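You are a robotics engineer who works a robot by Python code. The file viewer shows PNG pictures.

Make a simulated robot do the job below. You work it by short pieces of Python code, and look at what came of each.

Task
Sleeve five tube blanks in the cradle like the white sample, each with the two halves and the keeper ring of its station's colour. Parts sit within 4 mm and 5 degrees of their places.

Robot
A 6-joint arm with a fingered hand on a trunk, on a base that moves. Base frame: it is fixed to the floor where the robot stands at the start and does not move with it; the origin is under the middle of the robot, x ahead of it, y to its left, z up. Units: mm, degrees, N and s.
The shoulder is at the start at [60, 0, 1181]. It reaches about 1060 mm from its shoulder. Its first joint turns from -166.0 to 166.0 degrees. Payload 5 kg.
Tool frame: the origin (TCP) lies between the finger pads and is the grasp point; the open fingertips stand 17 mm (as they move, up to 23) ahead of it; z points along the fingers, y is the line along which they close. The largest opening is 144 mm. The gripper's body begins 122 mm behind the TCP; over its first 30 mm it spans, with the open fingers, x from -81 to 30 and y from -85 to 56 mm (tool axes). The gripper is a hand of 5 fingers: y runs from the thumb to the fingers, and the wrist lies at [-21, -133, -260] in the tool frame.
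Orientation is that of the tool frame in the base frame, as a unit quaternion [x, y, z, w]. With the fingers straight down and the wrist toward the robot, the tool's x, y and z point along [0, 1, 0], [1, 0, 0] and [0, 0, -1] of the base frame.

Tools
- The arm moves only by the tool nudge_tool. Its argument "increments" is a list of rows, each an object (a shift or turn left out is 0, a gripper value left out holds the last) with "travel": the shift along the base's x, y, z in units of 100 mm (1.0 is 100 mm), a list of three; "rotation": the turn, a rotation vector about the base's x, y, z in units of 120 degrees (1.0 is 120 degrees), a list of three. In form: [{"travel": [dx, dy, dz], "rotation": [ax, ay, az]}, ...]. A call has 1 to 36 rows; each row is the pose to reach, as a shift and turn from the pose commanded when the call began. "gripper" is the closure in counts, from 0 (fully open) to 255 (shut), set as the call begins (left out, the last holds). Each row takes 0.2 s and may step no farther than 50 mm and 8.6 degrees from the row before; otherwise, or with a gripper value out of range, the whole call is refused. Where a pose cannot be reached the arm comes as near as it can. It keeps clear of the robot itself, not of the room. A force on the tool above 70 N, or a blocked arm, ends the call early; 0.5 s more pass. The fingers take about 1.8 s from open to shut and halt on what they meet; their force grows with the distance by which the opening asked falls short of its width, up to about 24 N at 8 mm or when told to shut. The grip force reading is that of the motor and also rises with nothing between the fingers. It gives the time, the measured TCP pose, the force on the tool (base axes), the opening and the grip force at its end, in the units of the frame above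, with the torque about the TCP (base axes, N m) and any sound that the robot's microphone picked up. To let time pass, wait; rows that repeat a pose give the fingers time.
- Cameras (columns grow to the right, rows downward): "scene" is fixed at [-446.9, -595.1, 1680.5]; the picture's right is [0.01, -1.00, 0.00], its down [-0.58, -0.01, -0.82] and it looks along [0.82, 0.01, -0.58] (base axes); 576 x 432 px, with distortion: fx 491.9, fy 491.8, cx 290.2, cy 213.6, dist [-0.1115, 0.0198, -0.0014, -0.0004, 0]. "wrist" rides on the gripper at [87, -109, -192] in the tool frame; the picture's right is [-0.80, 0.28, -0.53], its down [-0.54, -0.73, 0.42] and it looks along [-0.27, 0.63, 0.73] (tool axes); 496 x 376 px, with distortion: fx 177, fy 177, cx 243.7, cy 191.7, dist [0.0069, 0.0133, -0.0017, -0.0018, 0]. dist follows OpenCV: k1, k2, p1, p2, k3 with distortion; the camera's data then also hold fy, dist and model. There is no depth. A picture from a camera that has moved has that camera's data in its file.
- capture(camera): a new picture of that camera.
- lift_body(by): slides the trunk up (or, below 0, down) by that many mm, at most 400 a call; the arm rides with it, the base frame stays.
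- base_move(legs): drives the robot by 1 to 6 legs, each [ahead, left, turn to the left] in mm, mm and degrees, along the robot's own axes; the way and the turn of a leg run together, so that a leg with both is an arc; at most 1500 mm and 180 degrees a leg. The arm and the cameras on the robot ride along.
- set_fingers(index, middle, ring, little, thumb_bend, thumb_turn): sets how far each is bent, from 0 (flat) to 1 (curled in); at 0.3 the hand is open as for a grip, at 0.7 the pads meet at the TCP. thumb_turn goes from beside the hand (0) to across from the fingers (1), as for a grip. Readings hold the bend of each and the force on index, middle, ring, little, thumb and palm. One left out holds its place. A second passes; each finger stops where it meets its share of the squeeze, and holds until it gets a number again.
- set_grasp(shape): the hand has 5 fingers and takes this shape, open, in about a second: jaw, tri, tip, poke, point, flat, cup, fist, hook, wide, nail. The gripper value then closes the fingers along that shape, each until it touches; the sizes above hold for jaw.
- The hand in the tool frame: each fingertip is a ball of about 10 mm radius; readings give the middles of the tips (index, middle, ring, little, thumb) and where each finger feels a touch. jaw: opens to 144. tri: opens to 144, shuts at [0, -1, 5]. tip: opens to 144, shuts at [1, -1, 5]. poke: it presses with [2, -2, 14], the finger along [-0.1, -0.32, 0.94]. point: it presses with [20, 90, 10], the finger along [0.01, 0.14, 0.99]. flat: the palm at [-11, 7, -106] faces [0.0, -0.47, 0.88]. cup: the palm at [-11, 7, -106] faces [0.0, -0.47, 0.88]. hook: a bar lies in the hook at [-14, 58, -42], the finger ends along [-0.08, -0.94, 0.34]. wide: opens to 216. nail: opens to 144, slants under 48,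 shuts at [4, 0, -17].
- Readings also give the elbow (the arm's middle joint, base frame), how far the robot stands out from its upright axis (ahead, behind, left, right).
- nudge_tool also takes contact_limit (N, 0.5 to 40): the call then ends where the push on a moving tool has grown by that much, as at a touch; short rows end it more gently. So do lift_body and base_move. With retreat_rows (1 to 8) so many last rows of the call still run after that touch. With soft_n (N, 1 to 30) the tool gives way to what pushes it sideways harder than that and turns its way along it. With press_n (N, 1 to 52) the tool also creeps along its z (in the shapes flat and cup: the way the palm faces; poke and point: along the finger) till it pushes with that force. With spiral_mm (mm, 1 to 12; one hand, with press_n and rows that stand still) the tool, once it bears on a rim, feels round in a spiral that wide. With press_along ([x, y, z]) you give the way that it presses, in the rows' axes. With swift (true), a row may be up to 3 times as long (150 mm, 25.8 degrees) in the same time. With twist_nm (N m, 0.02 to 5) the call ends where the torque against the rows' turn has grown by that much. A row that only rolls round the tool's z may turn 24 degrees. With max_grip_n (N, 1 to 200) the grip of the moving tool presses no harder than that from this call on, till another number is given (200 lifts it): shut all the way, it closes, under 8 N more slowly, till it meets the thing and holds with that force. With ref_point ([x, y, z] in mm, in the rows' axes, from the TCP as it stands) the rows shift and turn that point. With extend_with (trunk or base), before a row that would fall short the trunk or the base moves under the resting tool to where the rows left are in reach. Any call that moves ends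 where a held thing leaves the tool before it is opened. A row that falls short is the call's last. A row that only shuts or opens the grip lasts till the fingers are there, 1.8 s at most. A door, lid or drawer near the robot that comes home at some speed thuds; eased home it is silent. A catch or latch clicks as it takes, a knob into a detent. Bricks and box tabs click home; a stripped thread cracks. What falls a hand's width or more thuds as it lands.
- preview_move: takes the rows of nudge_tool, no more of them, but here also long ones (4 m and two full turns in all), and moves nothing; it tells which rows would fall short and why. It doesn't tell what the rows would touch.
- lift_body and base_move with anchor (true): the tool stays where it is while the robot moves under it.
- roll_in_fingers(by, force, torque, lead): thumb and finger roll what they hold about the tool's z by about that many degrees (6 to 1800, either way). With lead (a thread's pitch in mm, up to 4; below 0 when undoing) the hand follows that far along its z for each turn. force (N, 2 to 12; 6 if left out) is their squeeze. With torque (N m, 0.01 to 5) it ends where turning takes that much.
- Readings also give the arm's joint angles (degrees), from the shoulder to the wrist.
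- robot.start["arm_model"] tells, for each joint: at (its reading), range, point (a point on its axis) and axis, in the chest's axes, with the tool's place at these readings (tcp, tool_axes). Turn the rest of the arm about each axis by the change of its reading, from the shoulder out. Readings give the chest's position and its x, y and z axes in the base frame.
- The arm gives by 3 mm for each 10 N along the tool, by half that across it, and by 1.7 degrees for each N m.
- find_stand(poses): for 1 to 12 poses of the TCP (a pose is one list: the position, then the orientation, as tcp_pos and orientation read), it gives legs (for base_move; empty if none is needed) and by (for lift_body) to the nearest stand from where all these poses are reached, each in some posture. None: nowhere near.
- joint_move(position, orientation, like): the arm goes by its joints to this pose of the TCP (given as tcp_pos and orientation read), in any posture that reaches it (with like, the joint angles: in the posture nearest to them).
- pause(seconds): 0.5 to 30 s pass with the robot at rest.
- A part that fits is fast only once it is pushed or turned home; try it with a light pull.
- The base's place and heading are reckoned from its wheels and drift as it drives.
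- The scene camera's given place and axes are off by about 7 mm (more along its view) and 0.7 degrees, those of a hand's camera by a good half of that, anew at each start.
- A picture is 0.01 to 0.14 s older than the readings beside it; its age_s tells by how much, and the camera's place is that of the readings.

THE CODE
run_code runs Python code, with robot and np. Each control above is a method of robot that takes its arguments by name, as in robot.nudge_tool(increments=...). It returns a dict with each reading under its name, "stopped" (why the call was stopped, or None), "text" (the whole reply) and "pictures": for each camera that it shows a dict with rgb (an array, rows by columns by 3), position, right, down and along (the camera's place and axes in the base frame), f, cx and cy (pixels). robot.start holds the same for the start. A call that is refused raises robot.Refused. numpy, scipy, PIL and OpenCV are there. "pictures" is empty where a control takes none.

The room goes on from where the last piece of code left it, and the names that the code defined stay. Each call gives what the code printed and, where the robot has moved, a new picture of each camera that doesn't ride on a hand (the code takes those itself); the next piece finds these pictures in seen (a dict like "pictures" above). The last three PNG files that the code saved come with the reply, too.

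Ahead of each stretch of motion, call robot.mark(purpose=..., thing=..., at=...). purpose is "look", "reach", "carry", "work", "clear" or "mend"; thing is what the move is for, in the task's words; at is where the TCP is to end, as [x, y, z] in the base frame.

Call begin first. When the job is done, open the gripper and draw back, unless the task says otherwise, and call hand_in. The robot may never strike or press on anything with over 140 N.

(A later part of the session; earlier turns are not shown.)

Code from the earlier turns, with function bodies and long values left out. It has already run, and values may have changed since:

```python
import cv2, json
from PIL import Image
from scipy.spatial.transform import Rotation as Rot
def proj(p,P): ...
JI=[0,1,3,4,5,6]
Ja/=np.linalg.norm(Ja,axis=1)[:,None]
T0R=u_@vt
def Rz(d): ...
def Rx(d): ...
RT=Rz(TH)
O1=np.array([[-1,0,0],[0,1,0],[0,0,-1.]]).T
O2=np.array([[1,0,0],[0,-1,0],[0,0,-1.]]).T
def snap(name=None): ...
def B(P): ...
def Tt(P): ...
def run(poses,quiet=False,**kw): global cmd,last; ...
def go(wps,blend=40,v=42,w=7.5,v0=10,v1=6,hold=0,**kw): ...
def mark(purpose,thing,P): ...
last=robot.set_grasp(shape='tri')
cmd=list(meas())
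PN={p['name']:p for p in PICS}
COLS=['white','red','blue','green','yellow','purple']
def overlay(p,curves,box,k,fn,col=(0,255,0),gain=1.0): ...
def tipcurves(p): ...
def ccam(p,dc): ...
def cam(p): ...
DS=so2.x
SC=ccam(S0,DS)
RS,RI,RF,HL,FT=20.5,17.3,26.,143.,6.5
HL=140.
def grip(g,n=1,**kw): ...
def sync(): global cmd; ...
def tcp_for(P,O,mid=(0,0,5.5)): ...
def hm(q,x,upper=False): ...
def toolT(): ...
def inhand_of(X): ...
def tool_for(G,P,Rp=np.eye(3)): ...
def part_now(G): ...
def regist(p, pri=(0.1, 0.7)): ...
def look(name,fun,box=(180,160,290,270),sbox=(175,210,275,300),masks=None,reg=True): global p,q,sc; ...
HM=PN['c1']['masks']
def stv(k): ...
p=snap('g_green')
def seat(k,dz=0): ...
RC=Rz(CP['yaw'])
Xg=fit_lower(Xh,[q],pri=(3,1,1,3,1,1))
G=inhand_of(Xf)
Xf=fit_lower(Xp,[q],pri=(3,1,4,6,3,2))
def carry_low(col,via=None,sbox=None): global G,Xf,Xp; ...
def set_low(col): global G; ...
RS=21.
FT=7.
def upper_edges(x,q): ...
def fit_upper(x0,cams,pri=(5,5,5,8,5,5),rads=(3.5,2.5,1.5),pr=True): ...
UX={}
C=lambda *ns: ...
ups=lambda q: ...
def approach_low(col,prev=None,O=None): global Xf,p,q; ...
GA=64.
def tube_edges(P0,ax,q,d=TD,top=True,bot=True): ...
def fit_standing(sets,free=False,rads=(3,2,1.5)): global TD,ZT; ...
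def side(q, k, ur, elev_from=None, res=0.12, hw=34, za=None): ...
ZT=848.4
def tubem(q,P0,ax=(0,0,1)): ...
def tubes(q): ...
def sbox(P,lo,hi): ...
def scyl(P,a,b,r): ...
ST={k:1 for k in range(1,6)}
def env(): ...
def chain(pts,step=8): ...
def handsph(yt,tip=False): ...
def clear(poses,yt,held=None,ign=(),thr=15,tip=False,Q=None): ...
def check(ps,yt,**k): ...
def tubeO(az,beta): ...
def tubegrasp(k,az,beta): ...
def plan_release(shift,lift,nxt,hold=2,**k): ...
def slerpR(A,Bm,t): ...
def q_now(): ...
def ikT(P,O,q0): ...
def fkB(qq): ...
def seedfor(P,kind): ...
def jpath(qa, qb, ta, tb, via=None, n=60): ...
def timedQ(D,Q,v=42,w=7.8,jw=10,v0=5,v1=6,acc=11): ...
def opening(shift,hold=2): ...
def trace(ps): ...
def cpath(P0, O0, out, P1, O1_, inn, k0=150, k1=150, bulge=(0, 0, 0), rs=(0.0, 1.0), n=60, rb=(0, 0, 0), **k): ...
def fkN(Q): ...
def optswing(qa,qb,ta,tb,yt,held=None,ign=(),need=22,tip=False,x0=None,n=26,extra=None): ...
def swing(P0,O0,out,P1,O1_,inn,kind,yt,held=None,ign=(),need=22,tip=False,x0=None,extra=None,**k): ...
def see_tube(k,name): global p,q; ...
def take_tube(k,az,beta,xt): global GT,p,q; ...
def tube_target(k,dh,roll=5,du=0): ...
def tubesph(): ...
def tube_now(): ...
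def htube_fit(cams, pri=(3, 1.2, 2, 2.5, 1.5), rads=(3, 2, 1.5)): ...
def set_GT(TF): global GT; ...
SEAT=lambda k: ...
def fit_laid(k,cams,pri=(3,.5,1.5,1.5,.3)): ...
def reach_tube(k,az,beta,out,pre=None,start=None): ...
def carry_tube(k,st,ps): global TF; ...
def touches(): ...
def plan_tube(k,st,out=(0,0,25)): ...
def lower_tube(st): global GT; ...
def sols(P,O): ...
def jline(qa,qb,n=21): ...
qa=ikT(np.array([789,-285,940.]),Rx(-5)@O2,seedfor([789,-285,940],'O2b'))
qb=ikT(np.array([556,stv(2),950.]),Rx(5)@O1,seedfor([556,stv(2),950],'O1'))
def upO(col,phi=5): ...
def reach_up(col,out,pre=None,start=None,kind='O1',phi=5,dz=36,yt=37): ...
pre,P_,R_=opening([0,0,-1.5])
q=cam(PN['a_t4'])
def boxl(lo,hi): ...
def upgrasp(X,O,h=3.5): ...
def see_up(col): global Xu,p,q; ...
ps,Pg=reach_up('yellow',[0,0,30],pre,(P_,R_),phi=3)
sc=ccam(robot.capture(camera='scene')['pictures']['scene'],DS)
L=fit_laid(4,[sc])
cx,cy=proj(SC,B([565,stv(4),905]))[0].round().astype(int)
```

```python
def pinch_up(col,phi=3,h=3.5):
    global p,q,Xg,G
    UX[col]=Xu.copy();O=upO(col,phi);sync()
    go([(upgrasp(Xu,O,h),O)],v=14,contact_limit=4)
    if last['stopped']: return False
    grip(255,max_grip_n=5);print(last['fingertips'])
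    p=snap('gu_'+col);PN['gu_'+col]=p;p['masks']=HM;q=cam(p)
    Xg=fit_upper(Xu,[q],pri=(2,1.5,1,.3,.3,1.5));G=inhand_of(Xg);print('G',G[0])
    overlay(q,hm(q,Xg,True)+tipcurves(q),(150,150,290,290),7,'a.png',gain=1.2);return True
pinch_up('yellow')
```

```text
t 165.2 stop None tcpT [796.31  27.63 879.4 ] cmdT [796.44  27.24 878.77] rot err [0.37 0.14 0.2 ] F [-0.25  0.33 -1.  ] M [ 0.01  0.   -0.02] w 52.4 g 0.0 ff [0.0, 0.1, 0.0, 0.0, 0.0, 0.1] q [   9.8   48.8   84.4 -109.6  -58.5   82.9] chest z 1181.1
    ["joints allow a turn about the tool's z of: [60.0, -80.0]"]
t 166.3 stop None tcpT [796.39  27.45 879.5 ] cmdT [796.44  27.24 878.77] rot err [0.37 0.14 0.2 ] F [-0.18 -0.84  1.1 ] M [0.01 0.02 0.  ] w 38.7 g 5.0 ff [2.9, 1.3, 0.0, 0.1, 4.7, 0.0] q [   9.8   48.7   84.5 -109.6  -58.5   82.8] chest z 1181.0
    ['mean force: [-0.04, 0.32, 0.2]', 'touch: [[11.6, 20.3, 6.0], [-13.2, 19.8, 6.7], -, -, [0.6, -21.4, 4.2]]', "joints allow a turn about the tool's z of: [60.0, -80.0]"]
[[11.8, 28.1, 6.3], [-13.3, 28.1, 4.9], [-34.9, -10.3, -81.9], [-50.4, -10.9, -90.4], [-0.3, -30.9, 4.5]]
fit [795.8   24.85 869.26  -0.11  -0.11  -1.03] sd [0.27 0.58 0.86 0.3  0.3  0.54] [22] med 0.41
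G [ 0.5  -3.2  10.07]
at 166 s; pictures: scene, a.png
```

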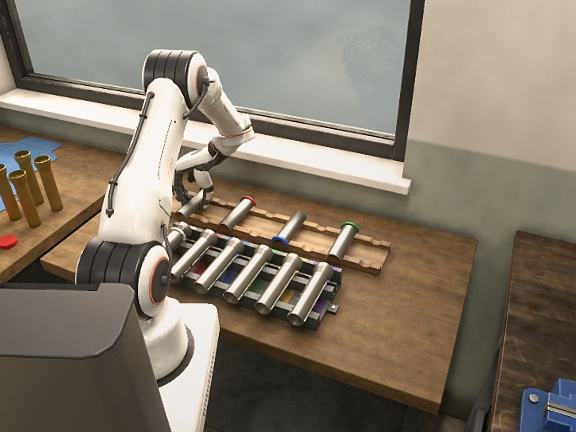

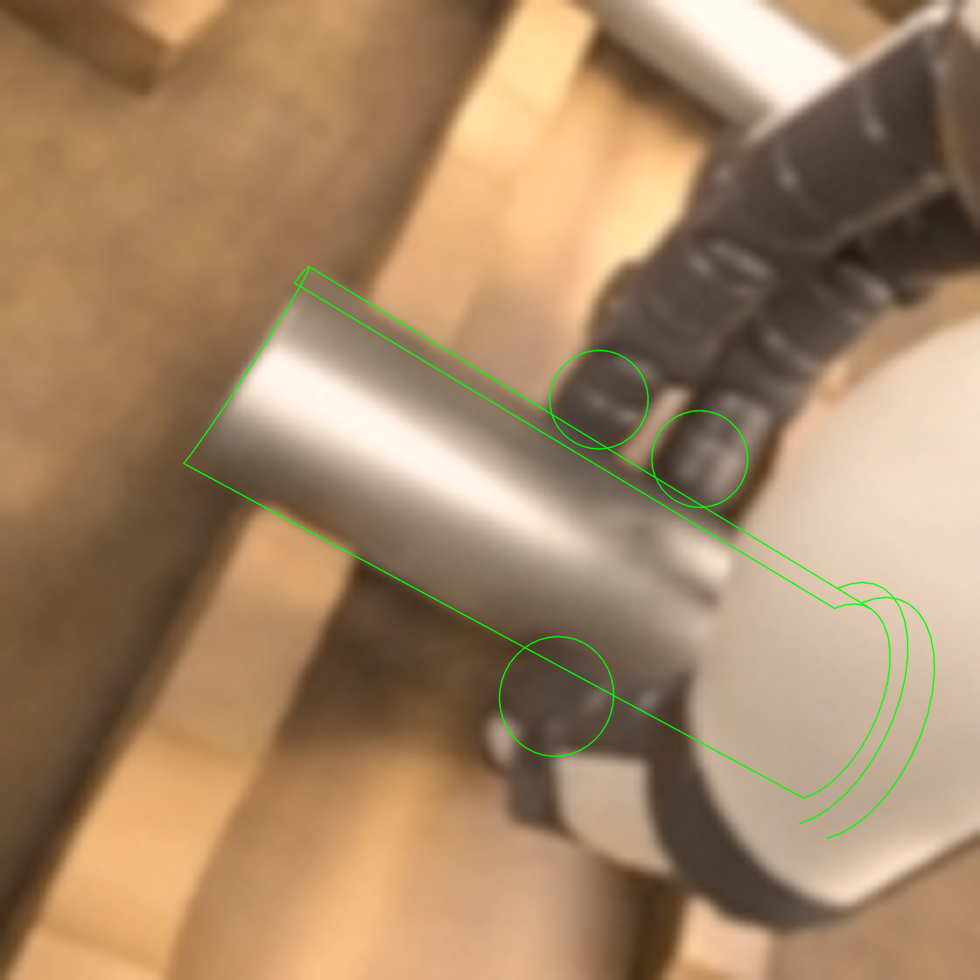

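```python
def upsph(G):
    L=[[a,s_*18,3,4] for a in np.linspace(-72,58,7) for s_ in(1,-1)]+[[a,0,9,13] for a in np.linspace(-64,55,6)]+[[62,s_*22,4,5] for s_ in(1,-1)]+[[62,0,20,7]]
    L=np.array(L,float);return np.c_[L[:,:3]@G[1].T+G[0],L[:,3]]
def fixG():
    global G
    t=np.array(last['fingertips']);y=((t[0,1]+t[1,1])/2+t[4,1])/2
    G=(np.array([G[0][0],.75*y+.25*G[0][1],G[0][2]]),G[1])
def plan_up(col,kind='O1',dz=30,need=24,**k):
    st=COLS.index(col);UX.pop(col,None);sync();P_,R_=toolT();Pt,Ot=tool_for(G,seat(st,dz),RC)
    ps=swing(P_,R_,[0,0,22],Pt,Ot,[0,0,-8],kind,30,held=upsph(G),need=need,w=7,**k)
    ok,_=check(ps,30,held=upsph(G),thr=20);trace(ps);assert ok;return ps
def see_held(col,tag='h',pri=(2.5,1.5,1.5,3,1.5,1.5)):
    global Xf
    st=COLS.index(col);cx,cy=proj(SC,B([556,stv(st),915]))[0].round().astype(int)
    look(tag+'_'+col,lambda q:[],sbox=None,masks=HM)
    x0=part_now(G);print('by hand',x0)
    Xf=fit_upper(x0,[q,sc],pri=pri);print('seat',seat(st))
    overlay(q,hm(q,Xf,True),(150,150,290,290),7,'a.png',gain=1.2);overlay(sc,hm(sc,Xf,True),(cx-40,cy-40,cx+40,cy+40),11,'b.png',gain=1.3)
G=(np.array([G[0][0],G[0][1],9.4]),G[1]);fixG();print(G)
ps=plan_up('yellow')
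mark('carry','yellow upper half',tool_for(G,seat(4),RC)[0]);run(ps,max_grip_n=7)
see_held('yellow')
```

```text
(array([ 0.5 , -1.85,  9.4 ]), array([[-1.  ,  0.01,  0.  ],
       [ 0.01,  1.  ,  0.06],
       [-0.  ,  0.06, -1.  ]]))
rows 16 ok True min [  10.   19.   85. -121.  -80.   54.] max [  57.   48.  123. -110.  -59.   85.] maxstep [5. 3. 4. 1. 3. 3.]
   {('middle', 'railR'): (13.2, 0), ('thumb', 'table'): (19.3, 0), ('held', 'railF'): (3.5, 0), ('held', 'railR'): (3.6, 0), ('thumb', 'tube4'): (13.6, 15), ('held', 'tube4'): (8.5, 15), ('index', 'tube4'): (19.6, 15), ('middle', 'tube4'): (19.4, 15)}
[[796, 27, 888], [795, 25, 907], [784, 2, 922], [766, -31, 933], [744, -66, 942], [722, -100, 949], [700, -135, 954], [678, -170, 958], [657, -206, 961], [636, -242, 962], [615, -278, 962], [594, -309, 961], [576, -333, 957], [562, -350, 951], [556, -357, 941], [556, -357, 933]]
t 170.7 stop None tcpT [ 555.52 -356.76  931.8 ] cmdT [ 556.44 -357.2   932.99] rot err [-0.16  0.09 -0.06] F [-0.43  0.25 -1.5 ] M [-0.   -0.02 -0.01] w 34.9 g 6.9 ff [3.6, 2.4, 0.0, 0.1, 6.3, 0.1] q [  56.6   21.2  123.5 -121.6  -77.    54.6] chest z 1181.2
    ['touch: [[11.6, 20.0, 7.5], [-11.9, 20.0, 5.6], -, -, [0.3, -21.6, 5.3]]', "joints allow a turn about the tool's z of: [60.0, -100.0]"]
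regist h_yellow 82 [ 0.15  0.03 -0.    0.49 -0.24 -0.05] shiftT [0.25 0.26 0.42]
by hand [ 554.95 -358.06  922.31   -0.16    0.09   -0.19]
fit [ 554.86 -358.34  921.54   -1.32    2.31    0.43] sd [0.29 0.41 0.52 1.69 0.39 0.33] [23, 39] med 0.56
seat [ 555.88 -358.47  893.5 ]
at 171 s; pictures: scene, a.png, b.png
```

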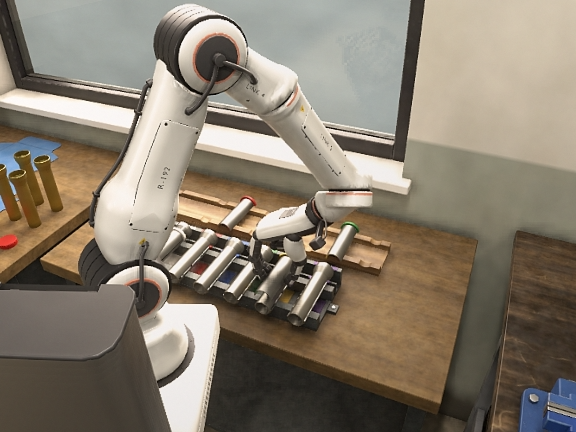

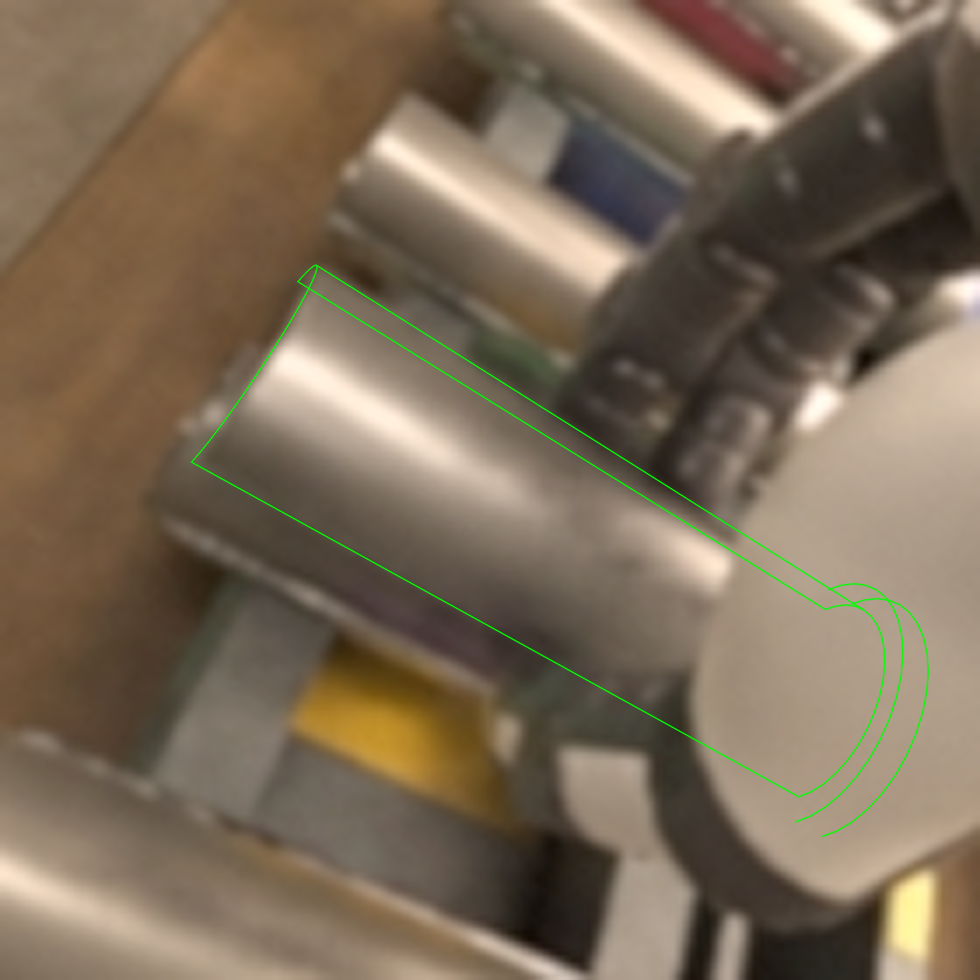

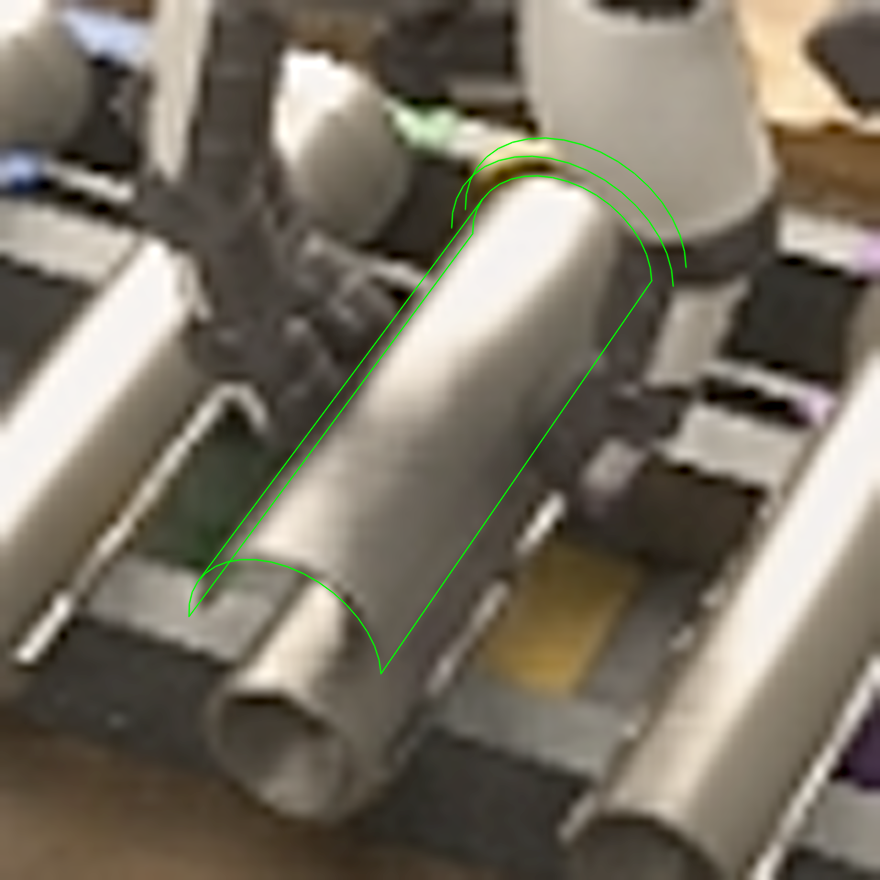

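```python
def set_up(col,lim=4,wp=.4):
    global G
    st=COLS.index(col);x0=part_now(G);x=Xf.copy();x[3:]=x0[3:]+(Xf[3:]-x0[3:])*[.3,wp,.4];G=inhand_of(x);sync()
    go([tool_for(G,seat(st,14),RC),tool_for(G,seat(st,-3),RC)],blend=2,v=7,w=2,contact_limit=lim)
    print('part',part_now(G),'seat',seat(st))
    see_held(col,'s',pri=(2.5,1,1.5,3,1,1))
set_up('yellow')
```

```text
t 172.6 stop stopped in row 5: the force on the tool changed by as much as was asked; the commanded pose now lies on the row's line, as far along as the tool got tcpT [ 556.82 -356.75  904.3 ] cmdT [ 556.82 -356.75  904.3 ] rot err [0. 0. 0.] F [ 0.81  2.42 -2.7 ] M [-0.04 -0.04 -0.01] w 35.6 g 6.7 ff [3.9, 2.7, 0.0, 0.0, 4.8, 0.0] q [  57.1   24.9  123.7 -120.8  -73.4   49.4] chest z 1181.2
    ['touch: [[11.3, 20.1, 6.4], [-12.2, 20.4, 4.9], -, -, [-1.1, -21.2, 3.8]]', "joints allow a turn about the tool's z of: [60.0, -100.0]", "stopped in row 5: the force on the tool changed by as much as was asked; the commanded pose now lies on the row's line, as far along as the tool got"]
part [ 556.32 -358.2   894.02    0.15    0.07   -0.21] seat [ 555.88 -358.47  893.5 ]
regist s_yellow 74 [ 0.14 -0.07  0.04 -0.13 -0.03 -0.46] shiftT [-0.25 -0.31  0.26]
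by hand [ 556.32 -358.2   894.02    0.15    0.07   -0.21]
fit [ 555.89 -360.31  892.23   -5.13    0.63    0.63] sd [0.36 0.42 0.71 1.53 0.52 0.36] [19, 44] med 0.77
seat [ 555.88 -358.47  893.5 ]
at 173 s; pictures: scene, a.png, b.png
```

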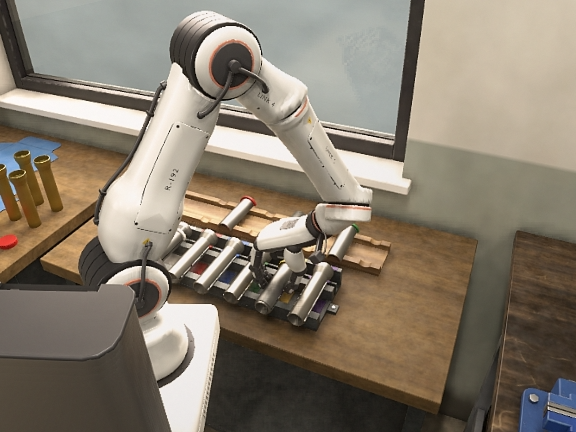

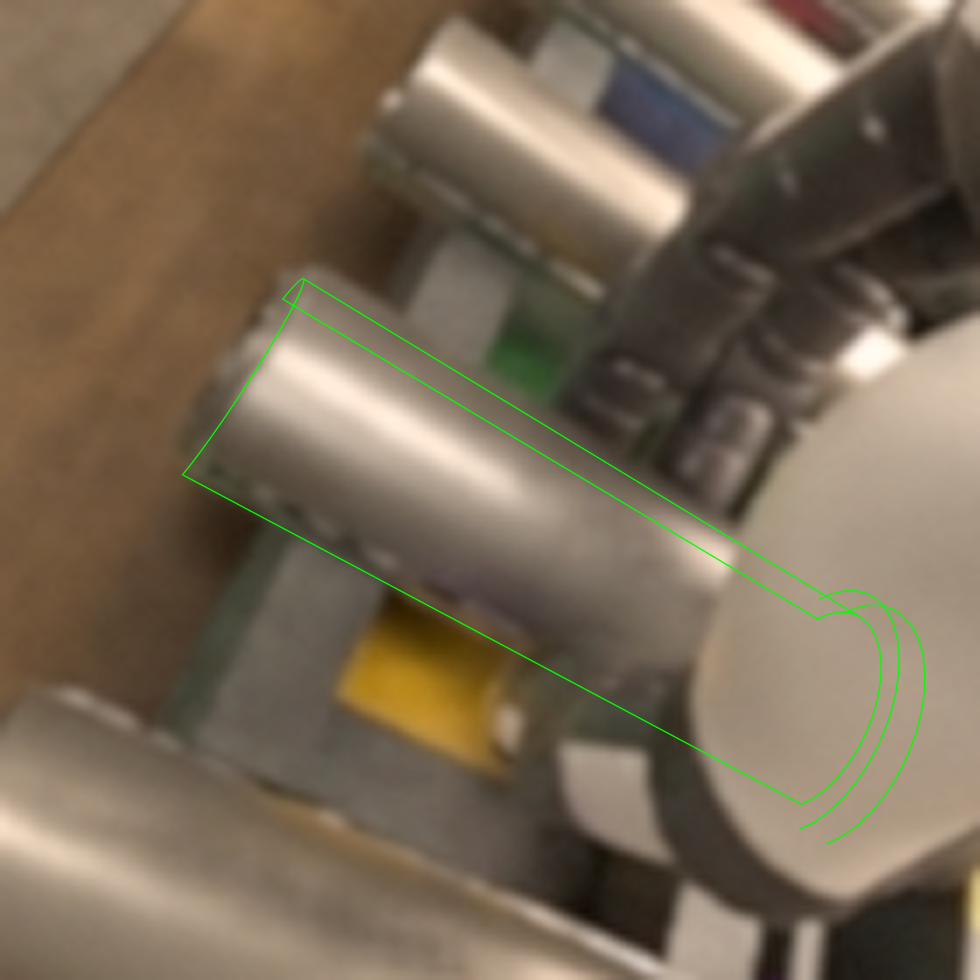

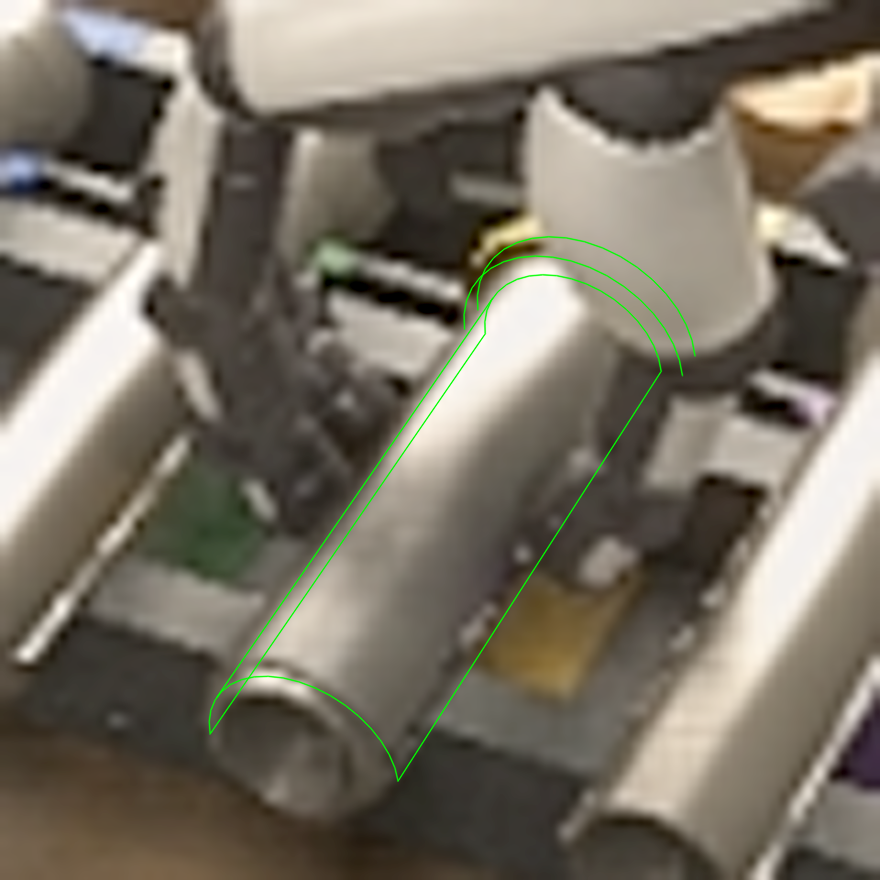

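```python
ST[4]=3
pre,P_,R_=opening([0,.6,-2])
ps,Pg=reach_up('green',[0,0,32],pre,(P_,R_),phi=3)
mark('reach','green upper half',Pg);run(ps,gripper=160)
see_up('green')
sc=ccam(robot.capture(camera='scene')['pictures']['scene'],DS)
def seatX(k): return np.r_[seat(k),np.degrees(Rot.from_matrix(RC).as_rotvec())]
cx,cy=proj(SC,B([556,stv(4),905]))[0].round().astype(int)
overlay(sc,hm(sc,seatX(4),True),(cx-50,cy-45,cx+50,cy+45),10,'b.png',gain=1.3)
Image.fromarray(side(q,4,(465,665),res=.17)).save('c.png')
```

```text
rows 14 ok True min [  51.   20.   68. -121.  -98.   49.] max [  57.   55.  124. -115.  -73.   79.] maxstep [1. 6. 9. 2. 3. 4.]
   {('index', 'saddleF'): (14.8, 1), ('index', 'low3'): (9.0, 1), ('index', 'tube3'): (7.2, 1), ('index', 'sleeve4'): (8.9, 0), ('index', 'tube4'): (12.4, 0), ('middle', 'low3'): (7.6, 1), ('middle', 'tube3'): (2.8, 1), ('middle', 'sleeve4'): (8.6, 0), ('middle', 'tube4'): (12.1, 0), ('thumb', 'sleeve4'): (3.6, 1), ('thumb', 'tube4'): (7.1, 1), ('thumb', 'low5'): (11.6, 0), ('thumb', 'tube5'): (13.9, 1), ('thumb', 'Ugreen'): (19.1, 13)}
[[557, -356, 903], [557, -356, 902], [557, -356, 910], [557, -356, 928], [567, -362, 951], [599, -377, 961], [636, -391, 962], [674, -402, 956], [712, -411, 950], [744, -420, 944], [769, -427, 938], [786, -433, 932], [794, -435, 922], [794, -435, 915]]
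final {('index', 'Ugreen'): (7.0, 2), ('middle', 'Ugreen'): (7.0, 2), ('thumb', 'Ugreen'): (5.5, 2), ('index', 'railF'): (19.9, 2), ('middle', 'railR'): (13.4, 2), ('thumb', 'table'): (9.7, 2), ('thumb', 'railR'): (23.3, 2), ('index', 'table'): (16.1, 2), ('middle', 'table'): (16.1, 2)}
t 176.5 stop None tcpT [ 793.01 -436.2   916.6 ] cmdT [ 793.97 -434.86  914.6 ] rot err [-0.01 -0.32 -0.22] F [-0.52 -0.55  0.6 ] M [-0.01 -0.04 -0.02] w 53.9 g 0.2 ff [0.1, 0.1, 0.1, 0.0, 0.1, 0.0] q [  51.    53.9   68.6 -115.5  -96.5   78.2] chest z 1180.2
    ["joints allow a turn about the tool's z of: [110.0, -120.0]"]
fit [ 794.81 -435.35  869.4    -0.07    0.      0.36] sd [0.26 0.56 0.87 0.3  0.3  0.43] [30] med 0.34
was [ 793.97 -435.4   870.16   -0.01   -0.      0.31]
at 177 s; pictures: scene, a.png, b.png, c.png
```

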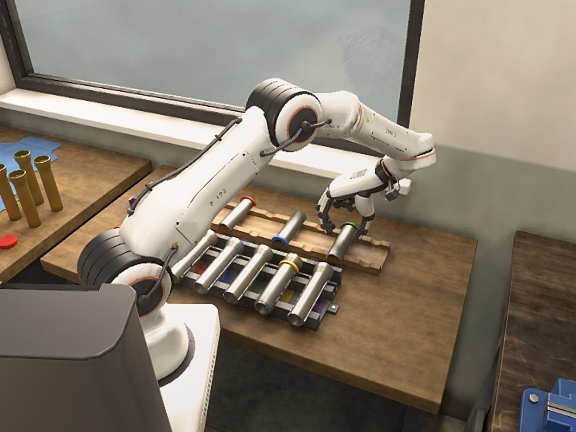

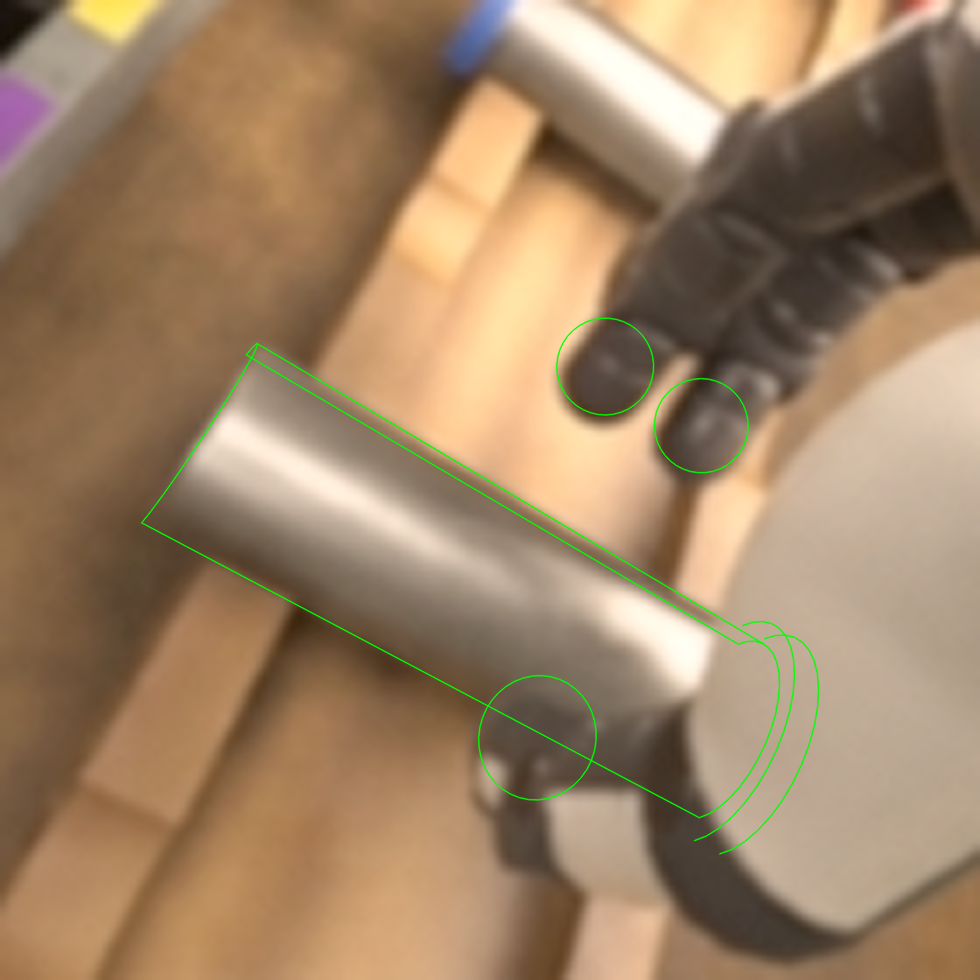

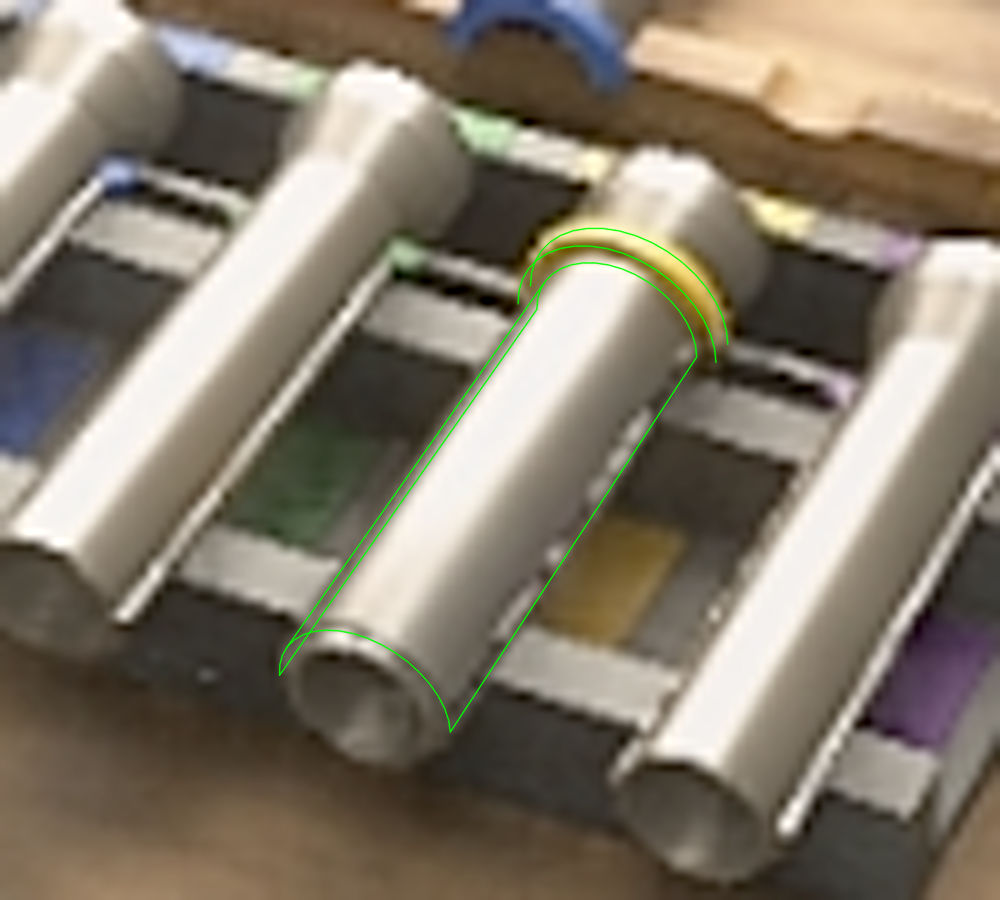

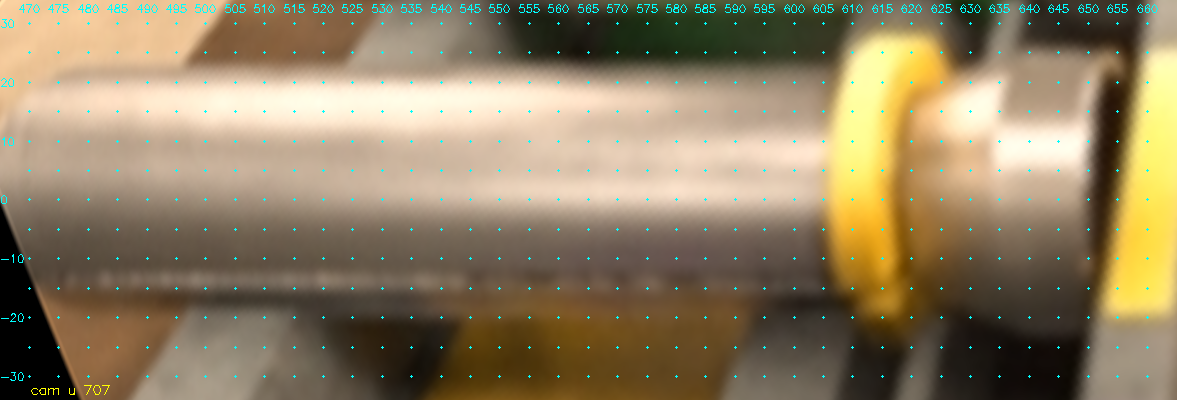

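```python
qy=cam(PN['u_yellow']);qg=regist(PN['u_green'])
ims=[side(qy,0,(465,665),res=.17),side(qg,4,(465,665),res=.17),side(qy,1,(465,665),res=.17)]
Image.fromarray(np.concatenate(ims,0)).save('a.png')
Image.fromarray(cv2.resize(PN['u_green']['rgb'][:170,60:260],None,fx=6,fy=6,interpolation=cv2.INTER_CUBIC)).save('b.png')
print(Tt(qy['position']),Tt(qg['position']))
```

```text
regist u_green 266 [-0.   -0.02  0.14 -0.54  0.12  0.3 ] shiftT [-0.28 -0.02 -0.56]
[ 707.67  -88.89 1102.03] [ 706.79 -555.24 1104.07]
at 177 s; pictures: a.png, b.png
```

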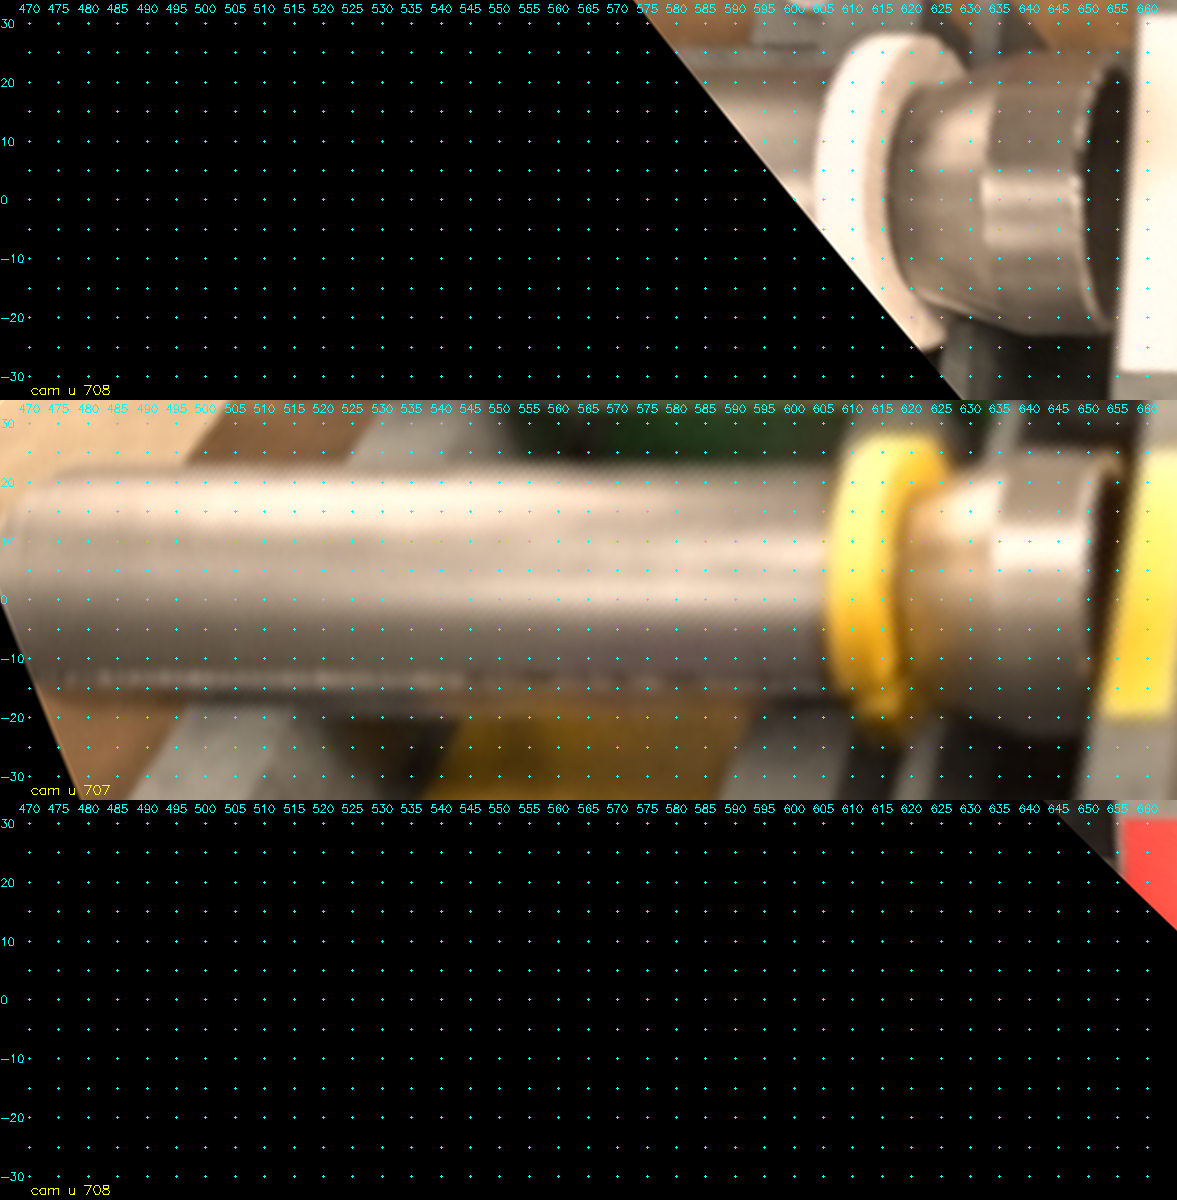

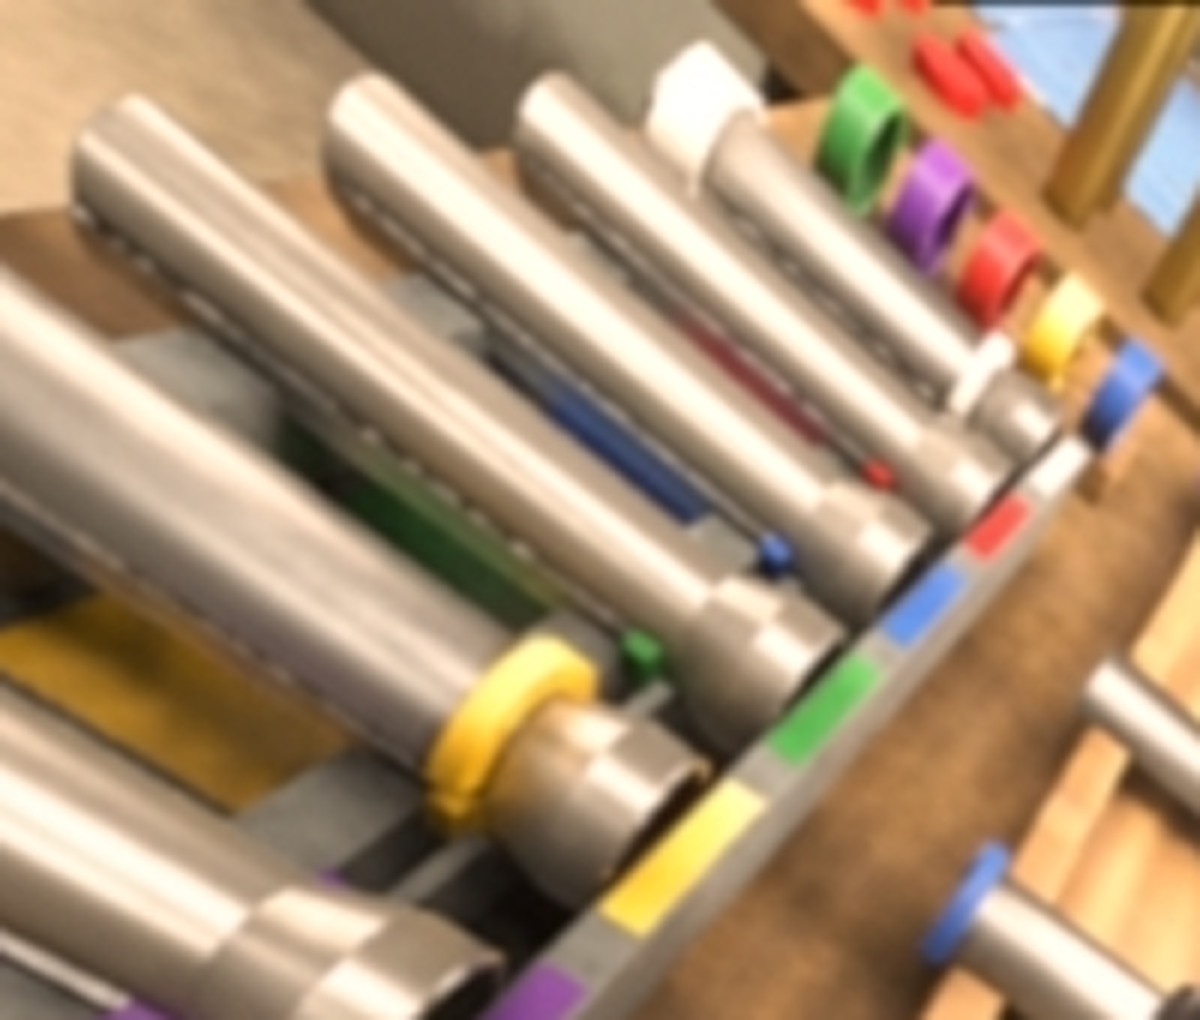

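```python
def take_up(col,phi=3,h=3.5,kind='O1',**k):
    global G
    if not pinch_up(col,phi,h): return None
    t=touches();assert t[0] and t[1] and t[4],t
    G=(np.array([G[0][0],G[0][1],.5*G[0][2]+.5*(4.9+h)]),G[1]);fixG();print(G[0])
    return plan_up(col,kind,**k)
ps=take_up('green')
if ps:
    mark('carry','green upper half',tool_for(G,seat(3),RC)[0]);run(ps,max_grip_n=7)
    see_held('green')
```

```text
t 178.9 stop stopped in row 4: the force on the tool changed by as much as was asked; the commanded pose now lies on the row's line, as far along as the tool got tcpT [ 795.56 -435.54  878.3 ] cmdT [ 795.56 -435.54  878.3 ] rot err [0. 0. 0.] F [-0.87 -0.26  0.9 ] M [-0.01 -0.02  0.01] w 54.7 g 0.0 ff [0.1, 0.0, 0.1, 0.0, 1.2, 0.0] q [  50.8   58.2   66.7 -116.3  -94.4   76. ] chest z 1180.2
    ['touch: [-, -, -, -, [5.4, -43.4, 16.9]]', "joints allow a turn about the tool's z of: [100.0, -110.0]", "stopped in row 4: the force on the tool changed by as much as was asked; the commanded pose now lies on the row's line, as far along as the tool got"]
at 179 s; pictures: scene
```

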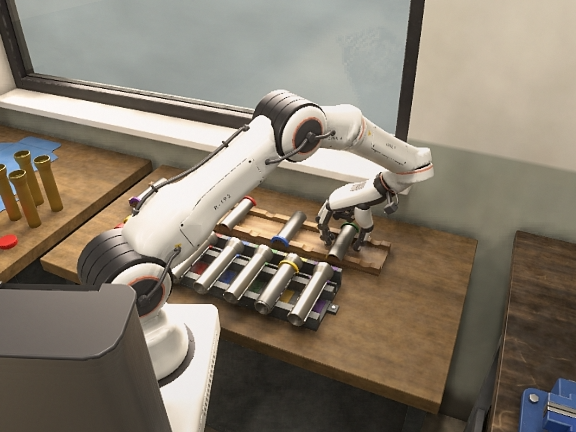

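```python
sync()
run([(cmd[0]+[0,0,1.6],cmd[1].copy())],gripper=255,max_grip_n=5)
print(last['fingertips'])
if last['fingertips'][0][1]>31: grip(255,max_grip_n=5);print(last['fingertips'])
col='green'
p=snap('gu_'+col);PN['gu_'+col]=p;p['masks']=HM;q=cam(p)
Xg=fit_upper(Xu+[0,0,1.5,0,0,0],[q],pri=(2,1.5,1,.3,.3,1.5));G=inhand_of(Xg);print('G',G[0])
overlay(q,hm(q,Xg,True)+tipcurves(q),(150,150,290,290),7,'a.png',gain=1.2)
```

```text
t 179.6 stop None tcpT [ 795.82 -435.65  879.1 ] cmdT [ 795.56 -435.54  879.9 ] rot err [ 0.16 -0.2   0.11] F [-0.42  0.47  0.  ] M [ 0.02 -0.02 -0.01] w 43.5 g 0.0 ff [0.4, 0.4, 0.1, 0.0, 0.0, 0.0] q [  50.8   58.    66.9 -116.2  -94.4   76. ] chest z 1180.1
    ['touch: [-, [-11.7, 21.2, 5.4], -, -, -]', "joints allow a turn about the tool's z of: [100.0, -110.0]"]
[[13.7, 29.7, 6.8], [-12.5, 30.4, 5.8], [-34.8, -10.0, -79.5], [-51.8, -12.1, -88.1], [0.4, -32.9, 3.7]]
fit [ 794.17 -436.34  869.87   -0.12   -0.03    0.14] sd [0.26 0.55 0.87 0.3  0.3  0.49] [25] med 0.44
G [ 1.67 -1.17  9.17]
at 180 s; pictures: scene, a.png
```

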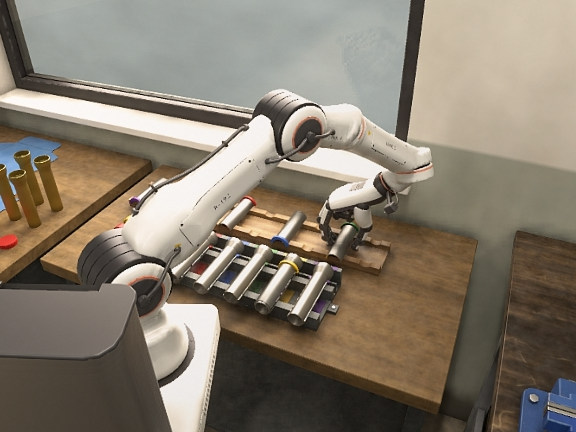

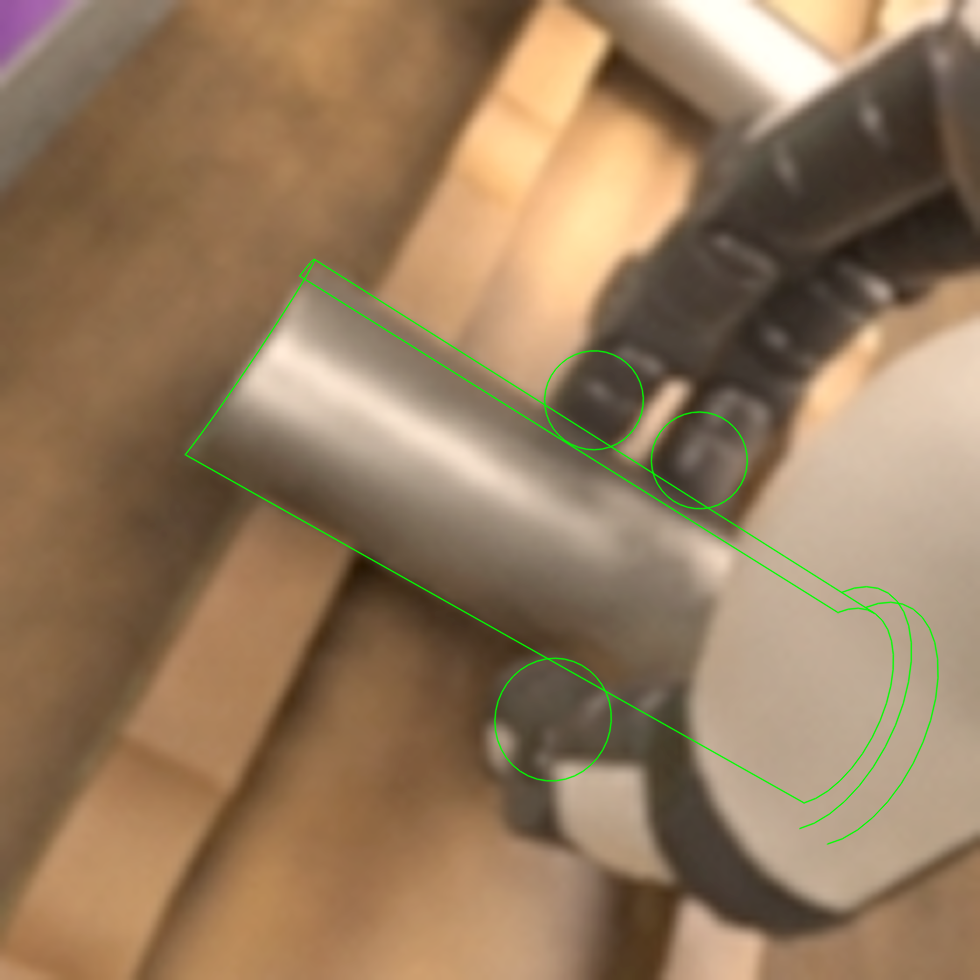

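```python
r=robot.capture(camera='wrist');print(r['text'][:900])
```

```text
taken
at 180 s; pictures: none, as the robot has not moved
```

```python
grip(255,max_grip_n=5);print(last['fingertips'])
p=snap('gu_'+col);PN['gu_'+col]=p;p['masks']=HM;q=cam(p)
Xg=fit_upper(Xu+[0,0,1.5,0,0,0],[q],pri=(2,1.5,1,.3,.3,1.5));G=inhand_of(Xg);print('G',G[0])
t=touches();assert t[0] and t[1] and t[4],t
fixG();ps=plan_up('green')
mark('carry','green upper half',tool_for(G,seat(3),RC)[0]);run(ps,max_grip_n=7)
see_held('green')
```

```text
t 180.4 stop None tcpT [ 795.86 -435.74  879.1 ] cmdT [ 795.56 -435.54  879.9 ] rot err [ 0.16 -0.2   0.11] F [-0.26  0.87  0.5 ] M [ 0.01 -0.01  0.01] w 36.9 g 4.8 ff [2.2, 3.3, 0.0, 0.0, 4.6, 0.0] q [  50.8   58.    66.9 -116.2  -94.5   76. ] chest z 1180.1
    ['mean force: [0.19, 0.28, 0.62]', 'touch: [[12.3, 19.7, 4.1], [-11.9, 20.2, 5.2], -, -, [-0.4, -21.4, 3.9]]', "joints allow a turn about the tool's z of: [100.0, -110.0]"]
[[12.0, 28.4, 5.2], [-11.8, 28.0, 5.5], [-34.9, -9.8, -83.8], [-50.9, -10.5, -92.9], [-0.1, -31.2, 3.9]]
fit [ 794.21 -436.11  870.06   -0.11   -0.06    1.39] sd [0.24 0.54 0.87 0.3  0.29 0.48] [26] med 0.52
G [ 1.67 -0.84  9.01]
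rows 13 ok True min [  47.   15.   67. -118.  -97.   55.] max [  51.   57.  131. -115.  -70.   78.] maxstep [1. 6. 9. 1. 4. 3.]
   {('middle', 'railR'): (13.9, 0), ('thumb', 'table'): (18.2, 0), ('held', 'railF'): (2.6, 0), ('held', 'railR'): (2.7, 0), ('thumb', 'tube3'): (13.8, 12), ('held', 'tube3'): (8.5, 12), ('index', 'tube3'): (18.8, 12), ('middle', 'tube3'): (18.6, 12)}
[[796, -436, 887], [796, -436, 904], [781, -425, 922], [754, -407, 937], [723, -386, 947], [691, -365, 955], [660, -344, 961], [628, -323, 964], [601, -304, 963], [579, -290, 958], [563, -281, 951], [558, -278, 939], [558, -278, 933]]
t 184.2 stop None tcpT [ 556.1  -277.46  933.4 ] cmdT [ 557.74 -277.65  932.57] rot err [-0.08  0.46 -0.  ] F [-0.04  0.09 -2.  ] M [0.03 0.05 0.01] w 36.9 g 6.5 ff [3.2, 3.5, 0.1, 0.1, 6.9, 0.0] q [  46.6   16.8  130.2 -117.2  -70.1   55.5] chest z 1181.3
    ['touch: [[12.8, 18.8, 5.5], [-13.2, 19.0, 5.5], -, -, [0.1, -23.1, 3.3]]', "joints allow a turn about the tool's z of: [40.0, -110.0]"]
regist h_green 88 [ 0.02 -0.05  0.03 -0.26 -0.19 -0.16] shiftT [-0.36 -0.03  0.06]
by hand [ 554.35 -278.29  924.34   -0.08    0.46   -0.13]
fit [ 555.53 -278.93  921.88   -2.73    1.33   -1.04] sd [0.3  0.44 0.58 1.55 0.44 0.38] [24, 47] med 0.72
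seat [ 556.06 -278.46  893.5 ]
at 184 s; pictures: scene, a.png, b.png
```

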